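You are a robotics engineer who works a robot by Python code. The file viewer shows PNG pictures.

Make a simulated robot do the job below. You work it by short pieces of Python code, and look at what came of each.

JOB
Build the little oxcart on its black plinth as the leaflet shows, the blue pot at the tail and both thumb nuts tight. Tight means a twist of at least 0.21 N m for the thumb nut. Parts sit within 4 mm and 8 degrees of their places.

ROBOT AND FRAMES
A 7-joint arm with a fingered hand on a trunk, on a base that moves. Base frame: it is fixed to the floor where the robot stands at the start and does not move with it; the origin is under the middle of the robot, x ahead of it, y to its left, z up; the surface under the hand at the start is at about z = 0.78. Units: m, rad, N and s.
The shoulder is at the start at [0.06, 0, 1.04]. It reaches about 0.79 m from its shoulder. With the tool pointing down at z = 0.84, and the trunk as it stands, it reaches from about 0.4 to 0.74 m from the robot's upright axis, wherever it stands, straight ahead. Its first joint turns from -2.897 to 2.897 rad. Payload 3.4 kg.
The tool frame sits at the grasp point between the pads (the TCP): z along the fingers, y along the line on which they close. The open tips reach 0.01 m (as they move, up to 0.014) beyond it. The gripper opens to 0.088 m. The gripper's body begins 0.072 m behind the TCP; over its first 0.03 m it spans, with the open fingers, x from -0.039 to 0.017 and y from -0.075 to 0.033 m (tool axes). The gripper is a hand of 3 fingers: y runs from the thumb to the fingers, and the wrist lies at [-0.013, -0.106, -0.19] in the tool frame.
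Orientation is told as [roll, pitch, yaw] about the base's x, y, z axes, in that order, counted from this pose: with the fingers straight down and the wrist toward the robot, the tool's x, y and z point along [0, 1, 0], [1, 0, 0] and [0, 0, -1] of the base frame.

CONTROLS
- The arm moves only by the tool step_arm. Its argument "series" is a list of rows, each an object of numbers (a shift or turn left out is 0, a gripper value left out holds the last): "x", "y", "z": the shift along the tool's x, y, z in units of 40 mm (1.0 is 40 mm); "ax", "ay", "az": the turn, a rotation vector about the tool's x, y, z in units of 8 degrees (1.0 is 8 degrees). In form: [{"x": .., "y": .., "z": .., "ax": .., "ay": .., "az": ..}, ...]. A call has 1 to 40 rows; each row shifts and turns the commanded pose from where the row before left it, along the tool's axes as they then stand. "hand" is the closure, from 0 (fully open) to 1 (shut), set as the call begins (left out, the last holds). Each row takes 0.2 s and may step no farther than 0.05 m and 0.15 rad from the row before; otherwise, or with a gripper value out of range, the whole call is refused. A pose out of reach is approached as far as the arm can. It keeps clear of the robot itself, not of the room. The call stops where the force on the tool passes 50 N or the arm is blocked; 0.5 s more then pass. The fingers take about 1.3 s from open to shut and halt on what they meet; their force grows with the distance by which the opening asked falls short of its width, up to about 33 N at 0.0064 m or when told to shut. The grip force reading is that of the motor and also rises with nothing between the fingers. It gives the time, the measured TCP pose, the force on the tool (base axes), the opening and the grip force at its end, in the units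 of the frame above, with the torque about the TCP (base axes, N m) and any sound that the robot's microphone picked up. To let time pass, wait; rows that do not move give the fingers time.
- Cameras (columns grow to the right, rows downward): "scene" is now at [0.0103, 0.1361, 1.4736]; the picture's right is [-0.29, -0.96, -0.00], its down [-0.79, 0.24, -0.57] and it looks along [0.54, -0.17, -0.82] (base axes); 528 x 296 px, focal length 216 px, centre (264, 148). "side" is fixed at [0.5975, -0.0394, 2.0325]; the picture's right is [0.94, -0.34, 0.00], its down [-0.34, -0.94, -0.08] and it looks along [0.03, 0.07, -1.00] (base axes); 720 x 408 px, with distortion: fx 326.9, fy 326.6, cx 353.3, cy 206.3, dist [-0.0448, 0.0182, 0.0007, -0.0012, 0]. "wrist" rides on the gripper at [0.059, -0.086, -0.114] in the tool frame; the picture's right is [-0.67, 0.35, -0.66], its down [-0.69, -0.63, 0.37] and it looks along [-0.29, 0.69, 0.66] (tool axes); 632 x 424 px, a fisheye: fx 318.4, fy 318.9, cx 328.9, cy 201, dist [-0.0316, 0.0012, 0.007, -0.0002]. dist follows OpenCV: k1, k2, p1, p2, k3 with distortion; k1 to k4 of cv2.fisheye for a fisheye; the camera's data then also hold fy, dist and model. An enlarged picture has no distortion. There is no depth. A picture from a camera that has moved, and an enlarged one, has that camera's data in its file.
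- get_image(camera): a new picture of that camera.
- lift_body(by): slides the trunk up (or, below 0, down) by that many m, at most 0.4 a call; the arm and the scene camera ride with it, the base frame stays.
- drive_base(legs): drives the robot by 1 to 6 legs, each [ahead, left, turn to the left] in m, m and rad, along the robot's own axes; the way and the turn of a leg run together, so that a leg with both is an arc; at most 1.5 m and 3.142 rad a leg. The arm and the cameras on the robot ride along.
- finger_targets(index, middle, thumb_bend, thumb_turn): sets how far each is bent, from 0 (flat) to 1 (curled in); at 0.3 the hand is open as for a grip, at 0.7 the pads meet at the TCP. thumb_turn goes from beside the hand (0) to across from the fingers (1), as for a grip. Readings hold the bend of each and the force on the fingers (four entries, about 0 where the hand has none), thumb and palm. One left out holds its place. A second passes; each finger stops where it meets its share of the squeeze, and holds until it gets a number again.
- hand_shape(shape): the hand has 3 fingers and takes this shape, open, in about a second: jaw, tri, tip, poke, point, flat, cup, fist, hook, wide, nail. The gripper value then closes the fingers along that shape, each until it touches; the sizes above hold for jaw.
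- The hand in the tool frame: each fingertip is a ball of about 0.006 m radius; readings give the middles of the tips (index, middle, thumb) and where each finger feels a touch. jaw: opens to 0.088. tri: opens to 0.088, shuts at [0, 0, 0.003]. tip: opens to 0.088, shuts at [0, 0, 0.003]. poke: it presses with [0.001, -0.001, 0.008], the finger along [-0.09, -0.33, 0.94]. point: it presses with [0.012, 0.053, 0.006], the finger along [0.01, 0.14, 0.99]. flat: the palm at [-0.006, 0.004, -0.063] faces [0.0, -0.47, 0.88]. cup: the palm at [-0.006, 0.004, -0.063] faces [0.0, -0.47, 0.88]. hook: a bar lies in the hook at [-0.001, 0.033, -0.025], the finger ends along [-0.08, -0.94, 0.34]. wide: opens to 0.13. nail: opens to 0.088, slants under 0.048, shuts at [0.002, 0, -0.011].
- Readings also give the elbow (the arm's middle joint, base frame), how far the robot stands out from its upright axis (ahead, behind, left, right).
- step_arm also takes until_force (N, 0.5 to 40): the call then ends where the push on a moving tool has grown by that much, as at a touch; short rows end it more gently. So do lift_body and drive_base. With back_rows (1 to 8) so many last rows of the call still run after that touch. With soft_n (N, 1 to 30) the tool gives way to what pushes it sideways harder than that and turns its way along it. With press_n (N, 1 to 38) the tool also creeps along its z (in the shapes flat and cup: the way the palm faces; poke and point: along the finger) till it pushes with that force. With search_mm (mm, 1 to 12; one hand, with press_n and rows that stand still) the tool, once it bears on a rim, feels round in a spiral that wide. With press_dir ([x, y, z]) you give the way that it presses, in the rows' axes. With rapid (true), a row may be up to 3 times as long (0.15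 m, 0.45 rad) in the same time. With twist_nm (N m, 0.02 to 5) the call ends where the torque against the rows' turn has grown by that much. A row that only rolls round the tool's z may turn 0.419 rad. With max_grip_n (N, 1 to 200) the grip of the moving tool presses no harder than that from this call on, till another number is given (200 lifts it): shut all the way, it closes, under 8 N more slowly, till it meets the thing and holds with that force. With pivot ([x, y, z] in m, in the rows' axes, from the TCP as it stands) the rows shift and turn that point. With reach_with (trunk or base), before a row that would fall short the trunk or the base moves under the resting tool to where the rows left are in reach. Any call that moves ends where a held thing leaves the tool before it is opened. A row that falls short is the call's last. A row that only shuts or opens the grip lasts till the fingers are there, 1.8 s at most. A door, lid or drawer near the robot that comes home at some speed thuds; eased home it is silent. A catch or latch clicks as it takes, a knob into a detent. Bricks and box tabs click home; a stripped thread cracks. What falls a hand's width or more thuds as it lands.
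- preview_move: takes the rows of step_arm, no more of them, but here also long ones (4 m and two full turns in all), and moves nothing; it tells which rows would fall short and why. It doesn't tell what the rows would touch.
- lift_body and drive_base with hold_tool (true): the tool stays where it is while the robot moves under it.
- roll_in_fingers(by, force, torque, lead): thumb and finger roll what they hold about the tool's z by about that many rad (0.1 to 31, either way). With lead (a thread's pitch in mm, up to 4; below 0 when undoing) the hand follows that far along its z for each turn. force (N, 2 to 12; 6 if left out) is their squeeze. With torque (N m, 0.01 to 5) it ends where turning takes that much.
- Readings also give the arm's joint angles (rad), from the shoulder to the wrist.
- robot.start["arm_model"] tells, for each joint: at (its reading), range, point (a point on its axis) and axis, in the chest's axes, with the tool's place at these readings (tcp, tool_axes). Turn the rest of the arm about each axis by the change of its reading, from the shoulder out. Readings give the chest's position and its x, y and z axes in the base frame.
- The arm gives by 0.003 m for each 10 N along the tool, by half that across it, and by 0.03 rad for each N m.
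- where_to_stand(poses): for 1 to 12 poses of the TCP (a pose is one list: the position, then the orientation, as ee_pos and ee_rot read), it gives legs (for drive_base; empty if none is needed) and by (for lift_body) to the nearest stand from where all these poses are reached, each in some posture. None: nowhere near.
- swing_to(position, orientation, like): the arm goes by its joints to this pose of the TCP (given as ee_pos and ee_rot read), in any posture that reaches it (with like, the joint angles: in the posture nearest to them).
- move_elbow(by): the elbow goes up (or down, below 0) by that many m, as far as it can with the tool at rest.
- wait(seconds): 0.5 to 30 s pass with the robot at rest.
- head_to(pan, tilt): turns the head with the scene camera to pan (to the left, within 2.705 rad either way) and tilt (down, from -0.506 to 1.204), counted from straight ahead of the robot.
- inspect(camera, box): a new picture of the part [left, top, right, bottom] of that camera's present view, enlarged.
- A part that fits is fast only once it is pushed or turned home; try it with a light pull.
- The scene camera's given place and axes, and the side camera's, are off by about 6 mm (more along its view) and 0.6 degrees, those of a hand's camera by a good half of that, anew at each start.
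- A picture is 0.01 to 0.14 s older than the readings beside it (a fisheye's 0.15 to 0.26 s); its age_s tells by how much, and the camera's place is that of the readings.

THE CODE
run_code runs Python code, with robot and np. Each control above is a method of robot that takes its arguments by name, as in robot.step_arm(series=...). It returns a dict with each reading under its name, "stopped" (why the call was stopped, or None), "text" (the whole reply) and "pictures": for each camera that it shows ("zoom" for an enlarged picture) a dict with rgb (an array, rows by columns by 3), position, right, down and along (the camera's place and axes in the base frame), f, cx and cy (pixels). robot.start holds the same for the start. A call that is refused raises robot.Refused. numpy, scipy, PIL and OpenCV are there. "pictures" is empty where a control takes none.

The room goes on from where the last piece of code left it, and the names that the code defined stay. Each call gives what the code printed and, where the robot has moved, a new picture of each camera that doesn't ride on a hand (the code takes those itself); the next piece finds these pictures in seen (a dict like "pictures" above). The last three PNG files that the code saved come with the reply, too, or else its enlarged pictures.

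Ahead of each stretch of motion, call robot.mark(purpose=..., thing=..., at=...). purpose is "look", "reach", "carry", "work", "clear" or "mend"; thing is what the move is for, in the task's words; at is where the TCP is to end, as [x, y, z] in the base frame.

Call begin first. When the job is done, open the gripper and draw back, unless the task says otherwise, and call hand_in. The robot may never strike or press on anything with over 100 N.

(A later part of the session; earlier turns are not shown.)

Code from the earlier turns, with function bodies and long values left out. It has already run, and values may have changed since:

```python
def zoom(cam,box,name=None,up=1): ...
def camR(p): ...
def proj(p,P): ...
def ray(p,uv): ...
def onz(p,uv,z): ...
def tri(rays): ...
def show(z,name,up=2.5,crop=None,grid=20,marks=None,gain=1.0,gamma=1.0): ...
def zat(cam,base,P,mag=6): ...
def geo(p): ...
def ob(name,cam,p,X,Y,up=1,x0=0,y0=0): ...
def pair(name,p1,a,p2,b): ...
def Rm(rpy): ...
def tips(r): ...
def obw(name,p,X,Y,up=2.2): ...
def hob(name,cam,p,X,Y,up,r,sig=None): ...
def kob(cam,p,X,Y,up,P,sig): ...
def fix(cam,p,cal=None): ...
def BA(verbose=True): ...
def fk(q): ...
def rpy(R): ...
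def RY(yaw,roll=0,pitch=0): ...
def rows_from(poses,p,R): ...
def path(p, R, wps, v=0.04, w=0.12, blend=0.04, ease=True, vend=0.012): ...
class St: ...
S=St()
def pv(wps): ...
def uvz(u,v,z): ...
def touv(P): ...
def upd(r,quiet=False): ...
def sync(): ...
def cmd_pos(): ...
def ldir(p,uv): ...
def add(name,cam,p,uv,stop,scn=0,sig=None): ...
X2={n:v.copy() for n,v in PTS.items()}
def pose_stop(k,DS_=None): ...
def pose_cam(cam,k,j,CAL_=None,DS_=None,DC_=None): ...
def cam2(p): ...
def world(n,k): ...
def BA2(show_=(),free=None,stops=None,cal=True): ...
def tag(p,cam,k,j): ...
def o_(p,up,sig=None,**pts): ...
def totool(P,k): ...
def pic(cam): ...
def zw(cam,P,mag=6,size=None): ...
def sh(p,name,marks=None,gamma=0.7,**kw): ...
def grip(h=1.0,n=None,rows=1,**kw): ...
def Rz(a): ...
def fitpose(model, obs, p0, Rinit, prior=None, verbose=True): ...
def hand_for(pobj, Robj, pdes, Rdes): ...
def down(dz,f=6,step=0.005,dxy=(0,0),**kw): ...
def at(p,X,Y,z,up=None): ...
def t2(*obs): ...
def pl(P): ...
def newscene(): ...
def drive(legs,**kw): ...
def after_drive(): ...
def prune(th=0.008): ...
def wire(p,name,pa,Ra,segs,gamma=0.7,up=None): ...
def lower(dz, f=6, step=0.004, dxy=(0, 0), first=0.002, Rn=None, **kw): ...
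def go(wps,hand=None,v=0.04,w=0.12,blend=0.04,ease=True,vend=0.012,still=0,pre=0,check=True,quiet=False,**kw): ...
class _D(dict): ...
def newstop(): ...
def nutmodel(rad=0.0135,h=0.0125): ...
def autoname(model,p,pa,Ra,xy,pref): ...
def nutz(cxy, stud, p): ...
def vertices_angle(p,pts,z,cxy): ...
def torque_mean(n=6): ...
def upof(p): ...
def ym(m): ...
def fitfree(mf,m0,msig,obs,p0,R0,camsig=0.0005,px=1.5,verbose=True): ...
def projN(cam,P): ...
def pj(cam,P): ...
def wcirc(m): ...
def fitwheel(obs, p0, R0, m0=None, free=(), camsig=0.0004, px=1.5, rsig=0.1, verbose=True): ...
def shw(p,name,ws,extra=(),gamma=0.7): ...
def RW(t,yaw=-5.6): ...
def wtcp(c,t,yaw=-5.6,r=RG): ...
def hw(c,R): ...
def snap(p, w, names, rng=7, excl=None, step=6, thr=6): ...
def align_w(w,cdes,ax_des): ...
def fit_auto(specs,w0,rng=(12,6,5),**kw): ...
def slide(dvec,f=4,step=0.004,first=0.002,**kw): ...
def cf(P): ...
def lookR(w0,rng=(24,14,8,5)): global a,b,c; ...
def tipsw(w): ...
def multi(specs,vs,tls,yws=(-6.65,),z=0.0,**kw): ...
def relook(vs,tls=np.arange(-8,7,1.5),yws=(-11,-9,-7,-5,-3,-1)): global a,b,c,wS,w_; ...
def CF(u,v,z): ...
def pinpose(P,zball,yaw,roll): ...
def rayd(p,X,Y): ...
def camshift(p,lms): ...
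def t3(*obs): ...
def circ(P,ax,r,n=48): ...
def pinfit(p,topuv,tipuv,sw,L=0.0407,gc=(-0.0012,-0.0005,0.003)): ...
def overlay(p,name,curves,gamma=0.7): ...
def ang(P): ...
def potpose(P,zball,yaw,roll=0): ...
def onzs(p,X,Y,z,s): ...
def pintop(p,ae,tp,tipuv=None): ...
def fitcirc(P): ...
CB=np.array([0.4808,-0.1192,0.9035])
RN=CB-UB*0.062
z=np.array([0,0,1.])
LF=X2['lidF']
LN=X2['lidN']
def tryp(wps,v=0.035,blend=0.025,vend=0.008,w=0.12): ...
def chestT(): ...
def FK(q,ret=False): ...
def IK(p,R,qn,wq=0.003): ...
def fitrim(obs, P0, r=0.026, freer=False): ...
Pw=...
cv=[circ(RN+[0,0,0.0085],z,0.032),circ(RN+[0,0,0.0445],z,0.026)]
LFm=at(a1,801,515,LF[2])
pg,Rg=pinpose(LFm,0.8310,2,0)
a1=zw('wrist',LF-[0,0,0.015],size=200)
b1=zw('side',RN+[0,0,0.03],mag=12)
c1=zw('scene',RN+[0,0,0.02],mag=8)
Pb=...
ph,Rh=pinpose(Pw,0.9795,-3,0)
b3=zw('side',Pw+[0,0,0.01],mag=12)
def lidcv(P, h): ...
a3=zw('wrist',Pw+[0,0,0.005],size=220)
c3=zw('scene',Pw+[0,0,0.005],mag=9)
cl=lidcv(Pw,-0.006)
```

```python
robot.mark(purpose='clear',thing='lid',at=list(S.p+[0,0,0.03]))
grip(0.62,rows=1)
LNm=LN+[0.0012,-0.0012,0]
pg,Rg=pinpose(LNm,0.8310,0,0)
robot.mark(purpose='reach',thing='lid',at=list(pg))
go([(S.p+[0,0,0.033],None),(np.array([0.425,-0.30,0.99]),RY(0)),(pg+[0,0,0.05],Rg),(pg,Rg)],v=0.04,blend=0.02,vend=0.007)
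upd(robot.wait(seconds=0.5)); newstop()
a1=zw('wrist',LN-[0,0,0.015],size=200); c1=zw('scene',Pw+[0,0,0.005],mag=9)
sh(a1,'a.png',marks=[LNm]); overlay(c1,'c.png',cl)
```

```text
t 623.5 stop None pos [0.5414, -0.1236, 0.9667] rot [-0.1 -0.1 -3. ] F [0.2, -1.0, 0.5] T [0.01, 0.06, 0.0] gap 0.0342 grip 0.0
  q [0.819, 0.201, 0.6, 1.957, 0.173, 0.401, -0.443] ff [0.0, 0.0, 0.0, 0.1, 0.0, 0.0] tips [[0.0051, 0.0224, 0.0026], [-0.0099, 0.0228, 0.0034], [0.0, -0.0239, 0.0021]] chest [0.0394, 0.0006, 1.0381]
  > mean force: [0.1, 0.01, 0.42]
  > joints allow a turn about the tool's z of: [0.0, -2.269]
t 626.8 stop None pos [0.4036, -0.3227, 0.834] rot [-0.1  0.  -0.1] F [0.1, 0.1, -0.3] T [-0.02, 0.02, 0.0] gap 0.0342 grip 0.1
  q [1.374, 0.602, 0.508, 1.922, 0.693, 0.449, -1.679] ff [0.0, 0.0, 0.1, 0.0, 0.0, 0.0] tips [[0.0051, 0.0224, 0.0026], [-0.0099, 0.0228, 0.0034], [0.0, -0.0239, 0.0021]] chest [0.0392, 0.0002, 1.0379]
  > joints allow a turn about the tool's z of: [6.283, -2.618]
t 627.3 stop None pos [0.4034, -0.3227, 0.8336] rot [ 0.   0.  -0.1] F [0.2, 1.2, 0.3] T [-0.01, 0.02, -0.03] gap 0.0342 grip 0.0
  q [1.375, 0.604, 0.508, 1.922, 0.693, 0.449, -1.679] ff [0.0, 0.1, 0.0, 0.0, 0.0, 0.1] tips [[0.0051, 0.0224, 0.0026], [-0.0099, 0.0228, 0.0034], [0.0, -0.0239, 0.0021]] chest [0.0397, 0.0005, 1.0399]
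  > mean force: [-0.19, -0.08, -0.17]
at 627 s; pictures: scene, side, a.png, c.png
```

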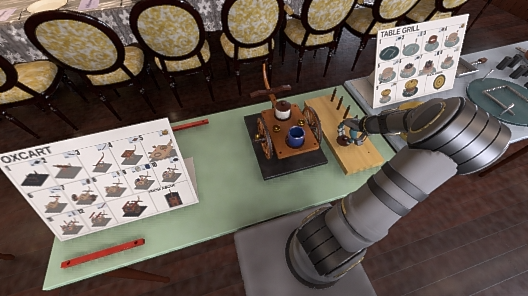

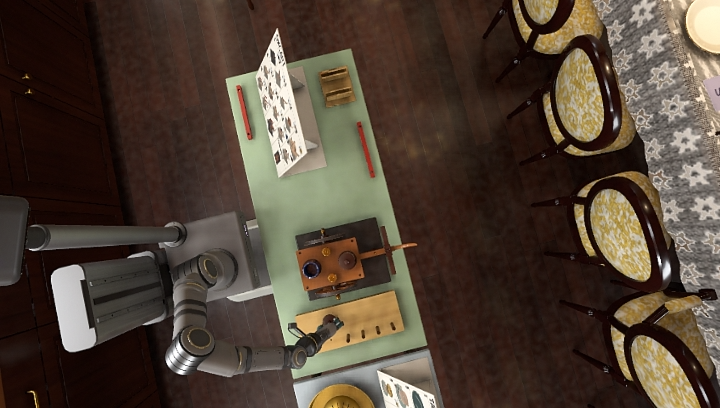

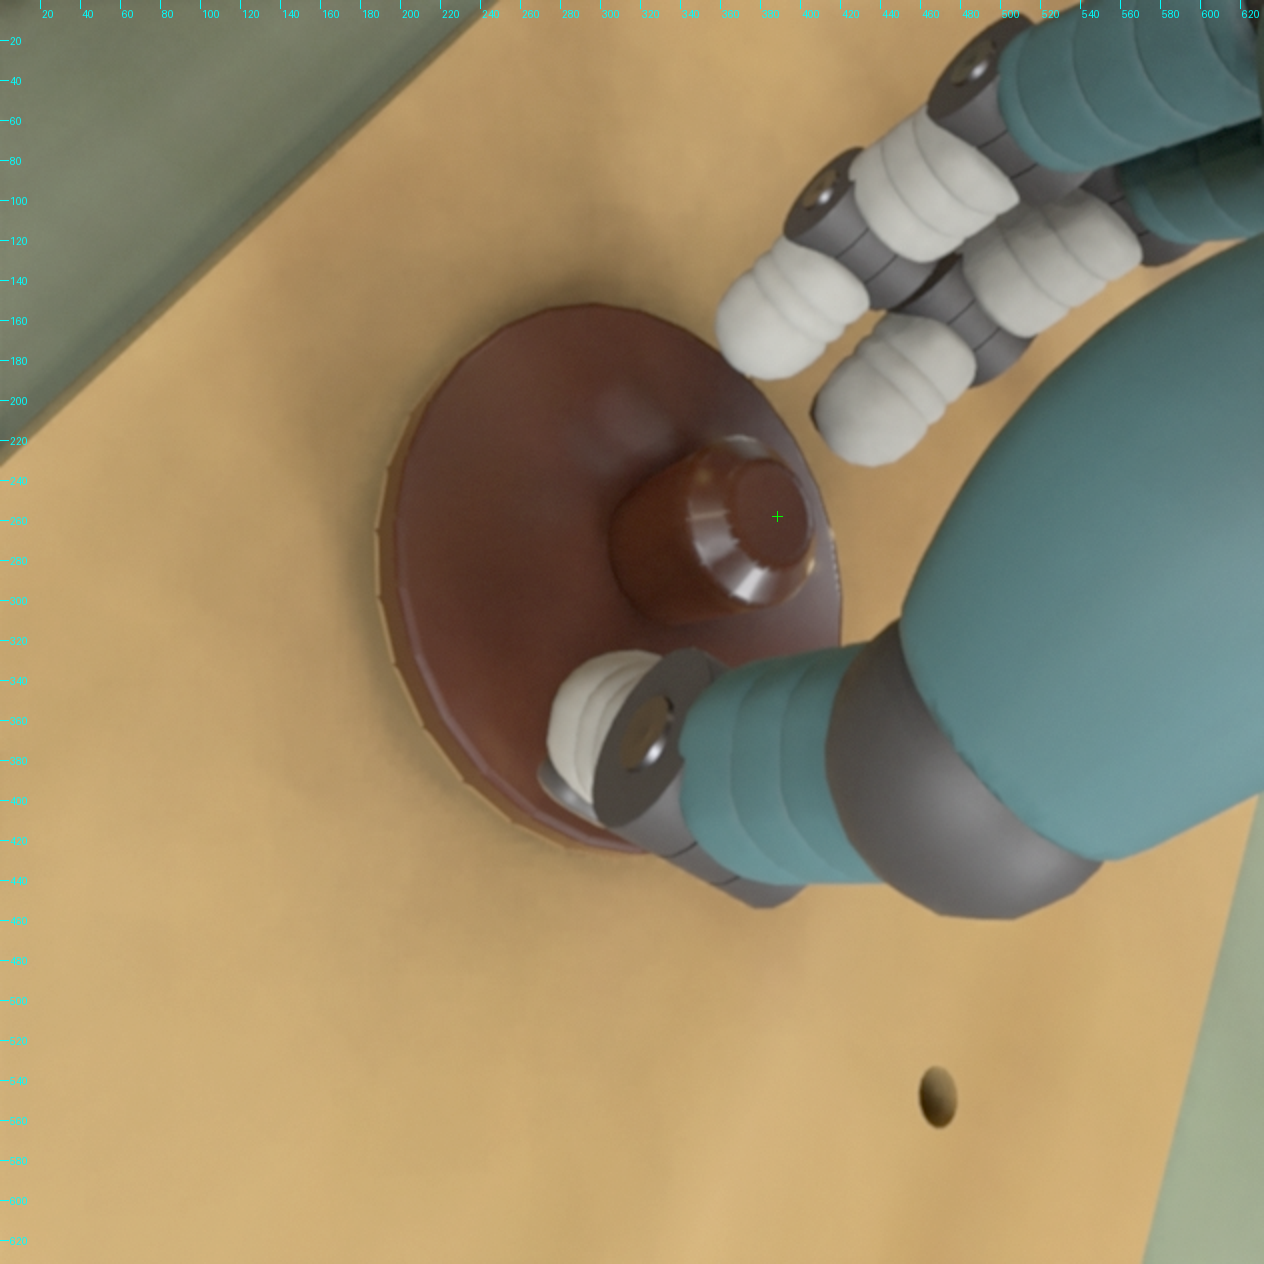

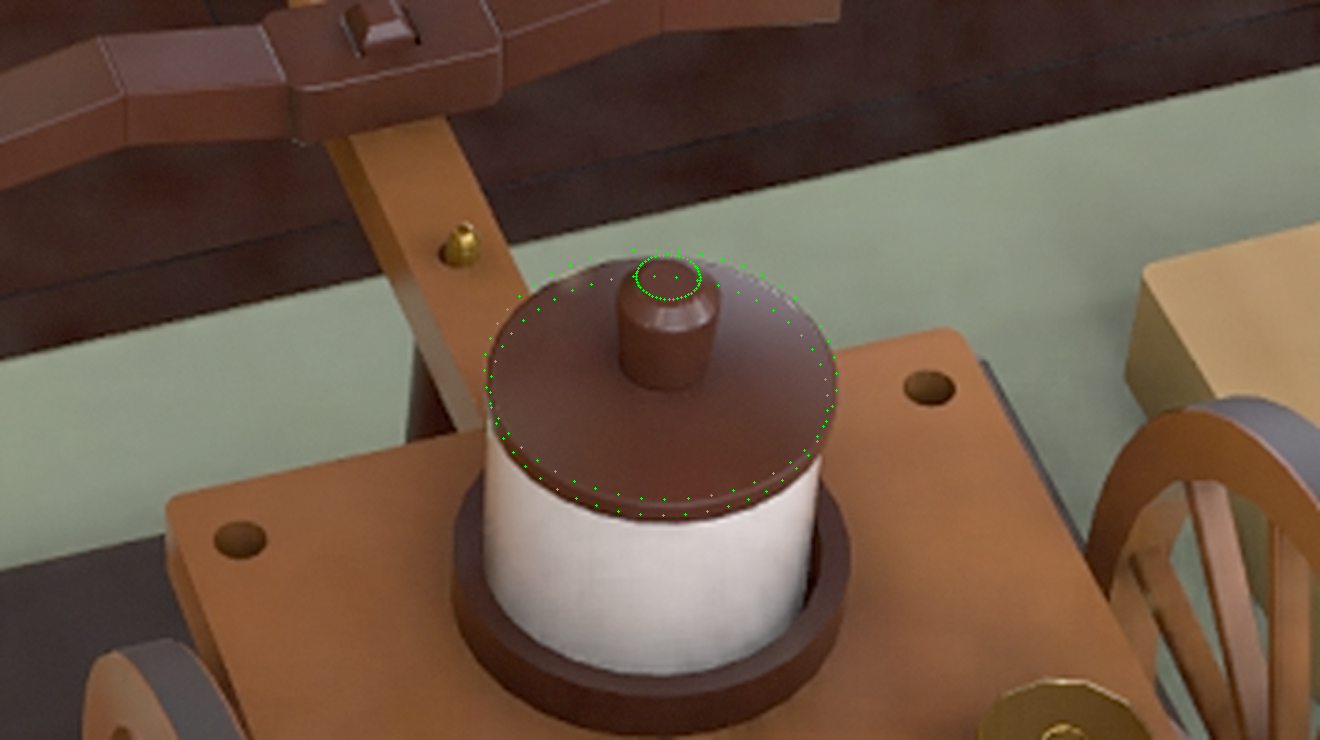

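```python
grip(1.0,n=9,rows=3)
assert S.r['finger forces'][4]>3
Pb=np.array([Pb[0],Pb[1],0.9485])
ph,Rh=pinpose(Pb,0.9790,0,0)
robot.mark(purpose='carry',thing='lid',at=list(ph-[0,0,0.014]))
go([(S.p+[0,0,0.05],None),(np.array([0.412,-0.285,1.005]),RY(0)),(ph+[0,-0.02,0.028],Rh),(ph,Rh)],v=0.035,blend=0.025,vend=0.007)
upd(robot.wait(seconds=0.5)); newstop()
a3=zw('wrist',Pb+[0,0,0.01],size=220); b3=zw('side',Pb+[0,0,0.01],mag=12); c3=zw('scene',Pb+[0,0,0.01],mag=9)
cl=lidcv(Pb,0.0075); overlay(a3,'a.png',cl); overlay(b3,'b.png',cl); overlay(c3,'c.png',cl)
```

```text
t 629.5 stop None pos [0.4034, -0.3227, 0.8338] rot [ 0.   0.  -0.1] F [0.0, 0.0, 0.5] T [0.01, -0.03, 0.0] gap 0.007 grip 7.0
  q [1.375, 0.602, 0.508, 1.922, 0.693, 0.449, -1.679] ff [4.8, 2.4, 0.1, 0.0, 6.1, 0.0] tips [[0.0049, 0.0097, 0.0039], [-0.0089, 0.0083, 0.0026], [0.0007, -0.0116, 0.0028]] chest [0.0396, 0.0005, 1.0399]
  > mean force: [-0.02, -0.03, -0.02]
  > touch: [[0.003, 0.007, 0.0033], [-0.0063, 0.0063, 0.0025], [0.0001, -0.0067, 0.0024]]
  > joints allow a turn about the tool's z of: [6.283, -2.618]
t 633.2 stop None pos [0.4209, -0.1114, 0.9823] rot [-0.1  0.  -0.2] F [0.3, -0.1, -0.9] T [-0.01, -0.04, -0.01] gap 0.009 grip 8.7
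  q [1.131, -0.354, 0.639, 2.375, 0.93, 0.682, -1.194] ff [5.8, 2.8, 0.1, 0.0, 7.5, 0.0] tips [[0.0051, 0.0098, 0.003], [-0.0089, 0.0083, 0.0026], [-0.0003, -0.0109, 0.002]] chest [0.0394, 0.0023, 1.0392]
  > touch: [[0.0041, 0.0071, 0.0034], [-0.0056, 0.006, 0.002], [0.0002, -0.0074, 0.0023]]
  > joints allow a turn about the tool's z of: [3.84, -3.316]
t 633.7 stop None pos [0.4209, -0.1115, 0.9824] rot [-0.1  0.  -0.2] F [-1.2, 0.7, -0.1] T [0.0, 0.01, 0.03] gap 0.009 grip 9.3
  q [1.131, -0.354, 0.639, 2.374, 0.93, 0.682, -1.194] ff [5.9, 2.8, 0.0, 0.0, 7.6, 0.0] tips [[0.0051, 0.0098, 0.003], [-0.0089, 0.0083, 0.0026], [-0.0003, -0.0109, 0.002]] chest [0.0394, 0.0023, 1.0392]
  > mean force: [-0.03, 0.36, 0.22]
  > touch: [[0.0043, 0.0072, 0.0031], [-0.0059, 0.0055, 0.0022], [-0.0004, -0.007, 0.0012]]
at 634 s; pictures: scene, side, a.png, b.png, c.png
```

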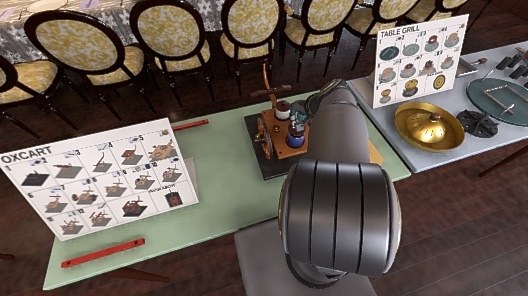

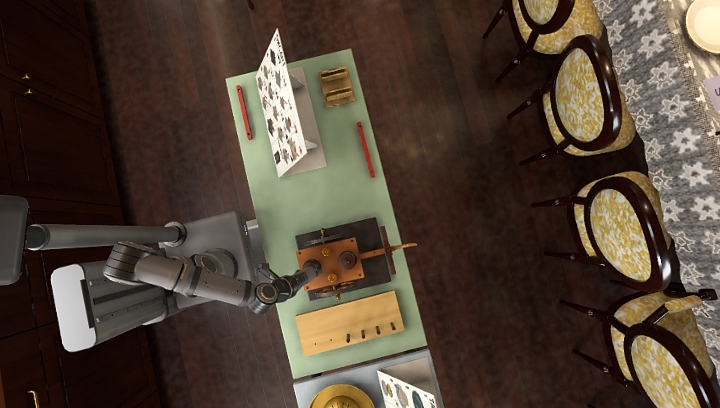

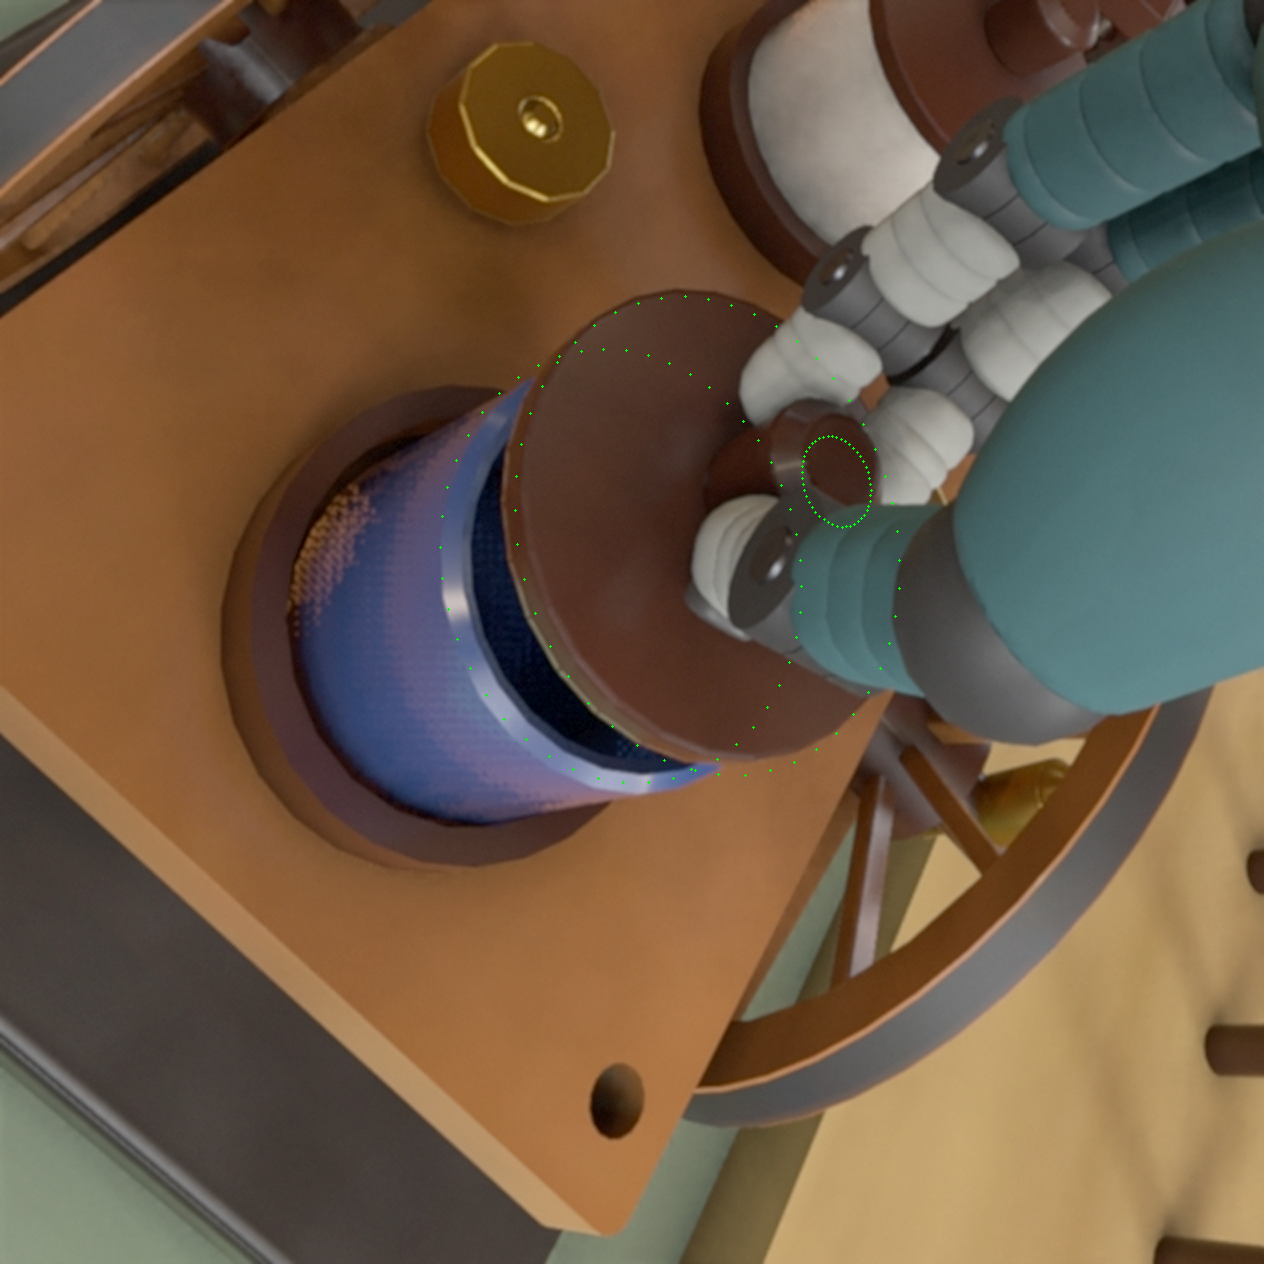

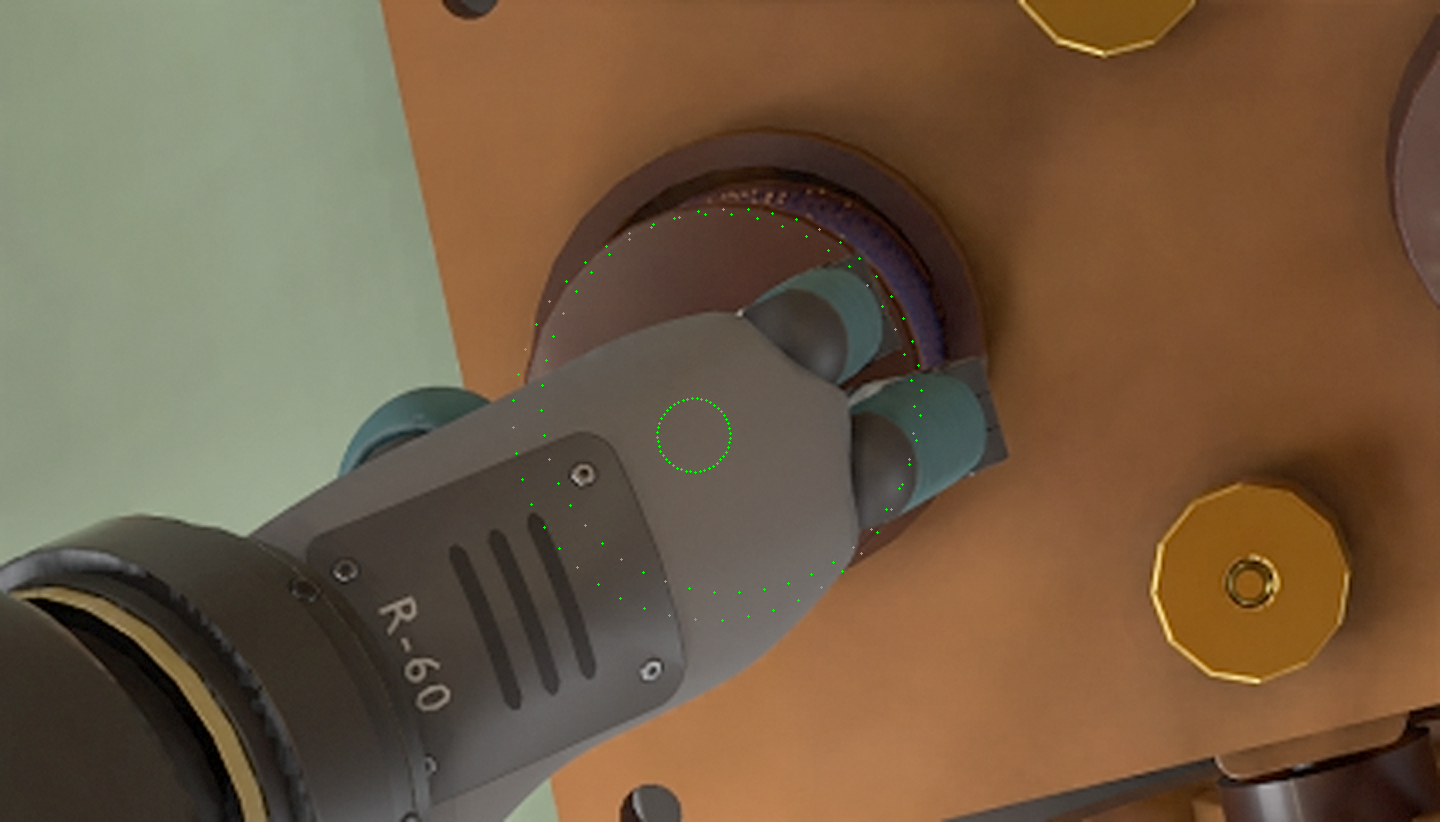

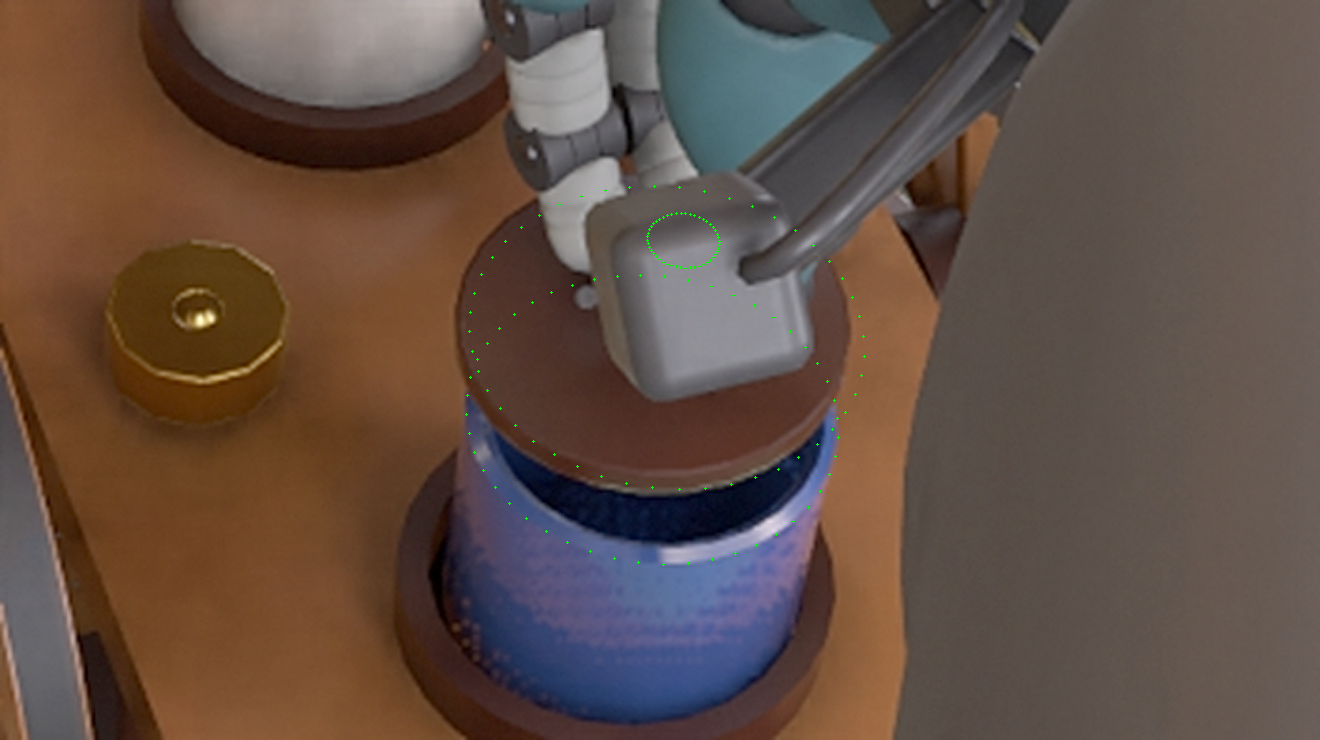

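```python
r=lower(0.018,f=2.5,step=0.003,dxy=(-0.0016,-0.0011))
upd(robot.wait(seconds=0.5)); newstop()
a3=zw('wrist',Pb+[0,0,0.005],size=220); c3=zw('scene',Pb+[0,0,0.005],mag=9)
cl=lidcv(Pb,-0.0065); overlay(a3,'a.png',cl); overlay(c3,'c.png',cl)
```

```text
t 635.8 stop stopped in row 7: the force on the tool changed by as much as was asked; the commanded pose now lies on the row's line, as far along as the tool got pos [0.4189, -0.1135, 0.968] rot [-0.1  0.  -0.2] F [-0.7, -0.1, 1.5] T [-0.01, -0.04, -0.02] gap 0.0069 grip 8.8
  q [1.112, -0.316, 0.632, 2.405, 0.96, 0.627, -1.244] ff [6.8, 2.6, 0.0, 0.1, 8.3, 0.0] tips [[0.0052, 0.0093, 0.0036], [-0.0101, 0.0079, 0.003], [0.0002, -0.0105, 0.003]] chest [0.0393, 0.0023, 1.0391]
  > touch: [[0.0027, 0.0067, 0.0027], [-0.0061, 0.0055, 0.0011], [0.001, -0.0074, 0.0016]]
  > joints allow a turn about the tool's z of: [3.84, -3.316]
  > stopped in row 7: the force on the tool changed by as much as was asked; the commanded pose now lies on the row's line, as far along as the tool got
cmd [ 0.4188 -0.1129  0.967 ] [-9.8331  3.08   15.7065]
t 636.3 stop None pos [0.4189, -0.1135, 0.968] rot [-0.1  0.  -0.2] F [-0.4, 0.3, 0.4] T [-0.02, -0.04, 0.03] gap 0.0069 grip 9.4
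  q [1.112, -0.316, 0.632, 2.405, 0.96, 0.627, -1.244] ff [6.7, 2.6, 0.0, 0.1, 8.1, 0.0] tips [[0.0052, 0.0093, 0.0036], [-0.0101, 0.0079, 0.003], [0.0002, -0.0105, 0.003]] chest [0.0393, 0.0023, 1.0392]
  > mean force: [-0.43, -0.11, 1.14]
  > touch: [[0.0022, 0.0063, 0.0033], [-0.006, 0.006, 0.0024], [-0.0003, -0.0073, 0.0016]]
at 636 s; pictures: scene, side, a.png, c.png
```

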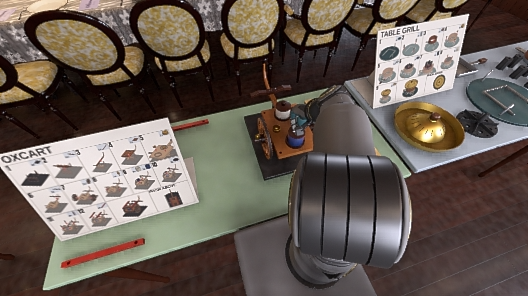

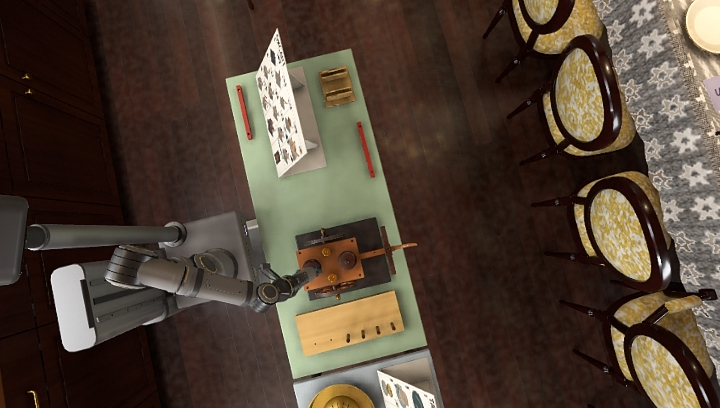

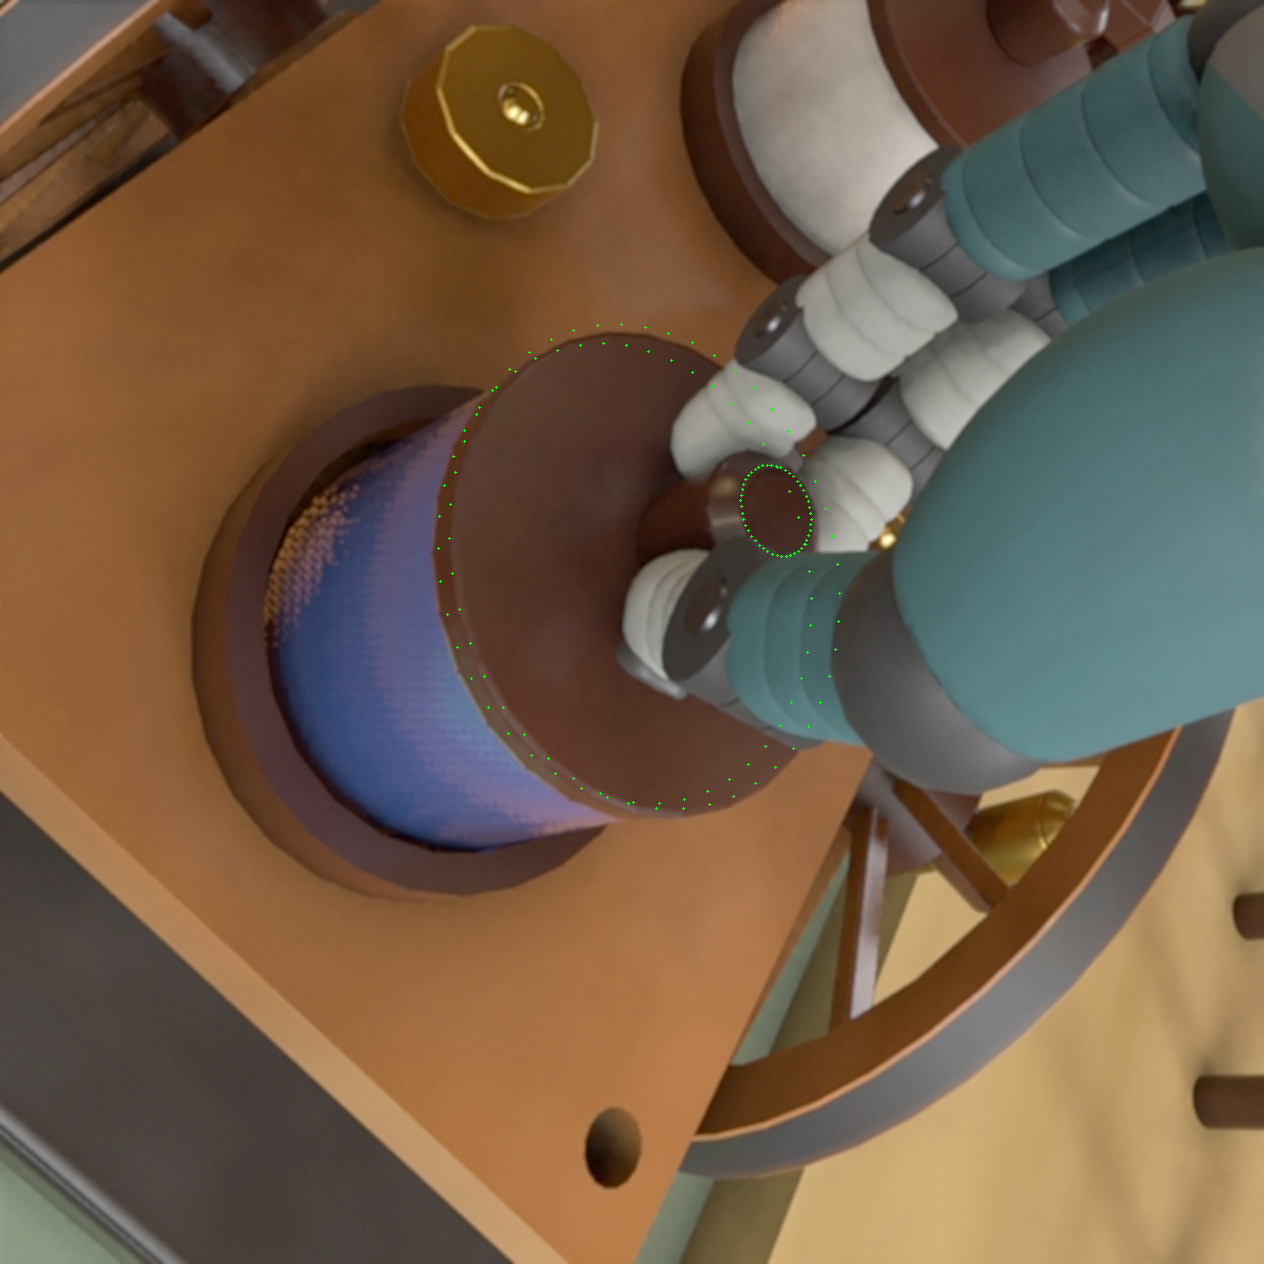

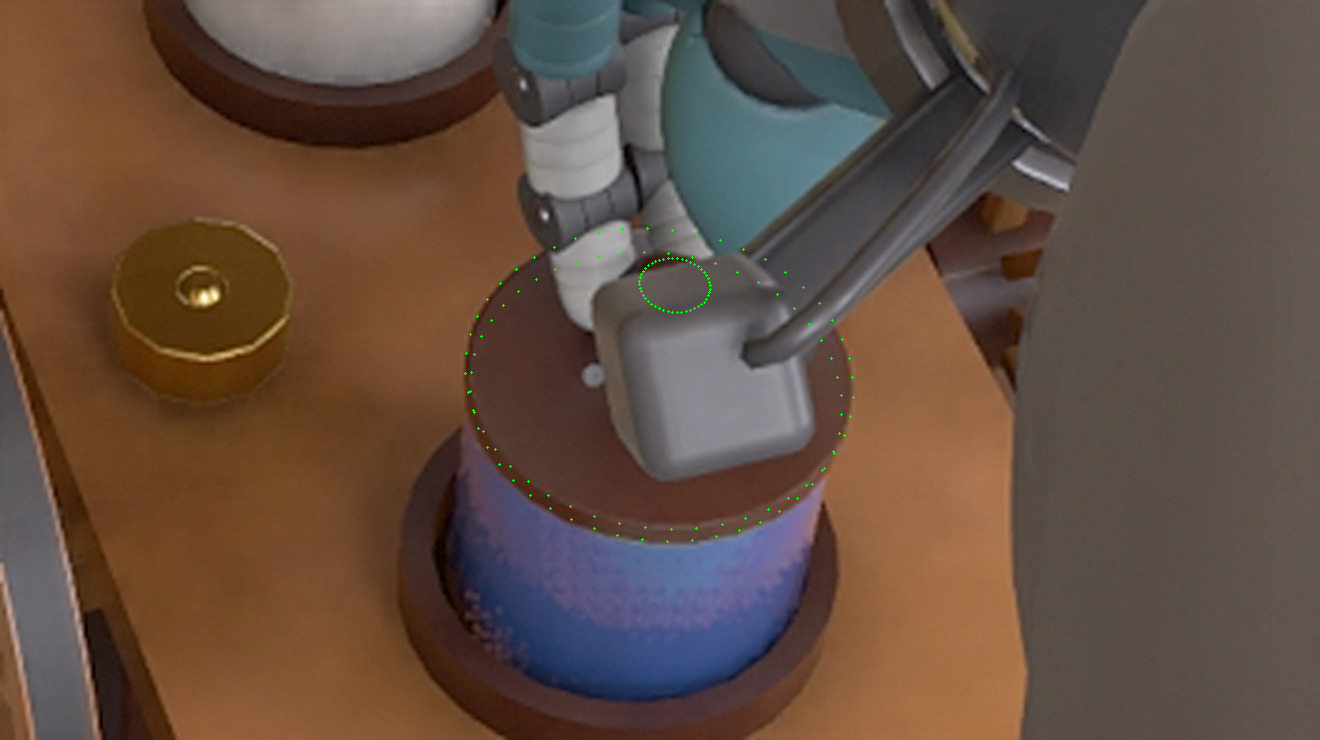

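```python
robot.mark(purpose='clear',thing='lid',at=list(S.p+[0,0,0.03]))
grip(0.68,rows=1)
K=[X2['stk%d'%i] for i in (1,2,3,4)]; print(K)
ph,Rh=pinpose(K[3],0.897,-40,0)
robot.mark(purpose='reach',thing='stake',at=list(ph-[0,0,0.04]))
go([(S.p+[0,0,0.035],None),(np.array([0.575,-0.36,0.985]),RY(-33)),(ph+[0,0,0.02],Rh),(ph,Rh)],v=0.04,blend=0.02,vend=0.01)
upd(robot.wait(seconds=0.5)); newstop()
a1=zw('wrist',K[3]-[0,0,0.03],size=200); c1=zw('scene',K[3]-[0,0,0.03],mag=8); b1=zw('side',CB,mag=5)
mk=[K[3],K[3]-[0,0,0.0725],K[2],K[2]-[0,0,0.0725]]
sh(a1,'a.png',marks=mk); sh(c1,'c.png',marks=mk); sh(b1,'b.png',marks=[X2[k] for k in('dNL','dNR','dFL','dFR')])
```

```text
t 637.9 stop None pos [0.419, -0.1136, 0.9677] rot [-0.1  0.  -0.2] F [-0.9, -0.3, -0.1] T [0.02, 0.0, -0.01] gap 0.028 grip 0.0
  q [1.112, -0.316, 0.632, 2.405, 0.96, 0.625, -1.244] ff [0.0, 0.0, 0.0, 0.1, 0.0, 0.0] tips [[0.0052, 0.0201, 0.0034], [-0.0098, 0.0197, 0.0029], [-0.0002, -0.021, 0.002]] chest [0.0394, 0.0023, 1.0392]
  > mean force: [-0.16, -0.12, 0.45]
  > joints allow a turn about the tool's z of: [3.84, -3.316]
[array([ 0.4485, -0.394 ,  0.8805]), array([ 0.5031, -0.3992,  0.8805]), array([ 0.5578, -0.4042,  0.8806]), array([ 0.6124, -0.4093,  0.8807])]
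t 641.3 stop None pos [0.6156, -0.4085, 0.9002] rot [  0.1   0.2 -40. ] F [0.2, -0.6, -0.7] T [0.0, -0.03, 0.01] gap 0.0284 grip 0.1
  q [0.684, 1.04, 0.232, 0.822, -0.302, 0.66, 0.152] ff [0.0, 0.0, 0.0, 0.0, 0.0, 0.1] tips [[0.0052, 0.0201, 0.0034], [-0.0098, 0.0197, 0.0029], [-0.0002, -0.021, 0.002]] chest [0.0398, 0.0015, 1.0387]
  > joints allow a turn about the tool's z of: [0.698, -0.524]
t 641.8 stop None pos [0.6156, -0.4089, 0.9001] rot [  0.1   0.2 -40. ] F [-0.6, -0.2, -0.2] T [0.02, 0.02, -0.03] gap 0.0284 grip 0.1
  q [0.684, 1.042, 0.232, 0.82, -0.302, 0.66, 0.15] ff [0.0, 0.0, 0.0, 0.0, 0.1, 0.0] tips [[0.0052, 0.0201, 0.0034], [-0.0098, 0.0197, 0.0029], [-0.0002, -0.021, 0.002]] chest [0.0398, 0.0015, 1.0387]
  > mean force: [-0.32, -0.17, 0.02]
at 642 s; pictures: scene, side, a.png, c.png, b.png
```

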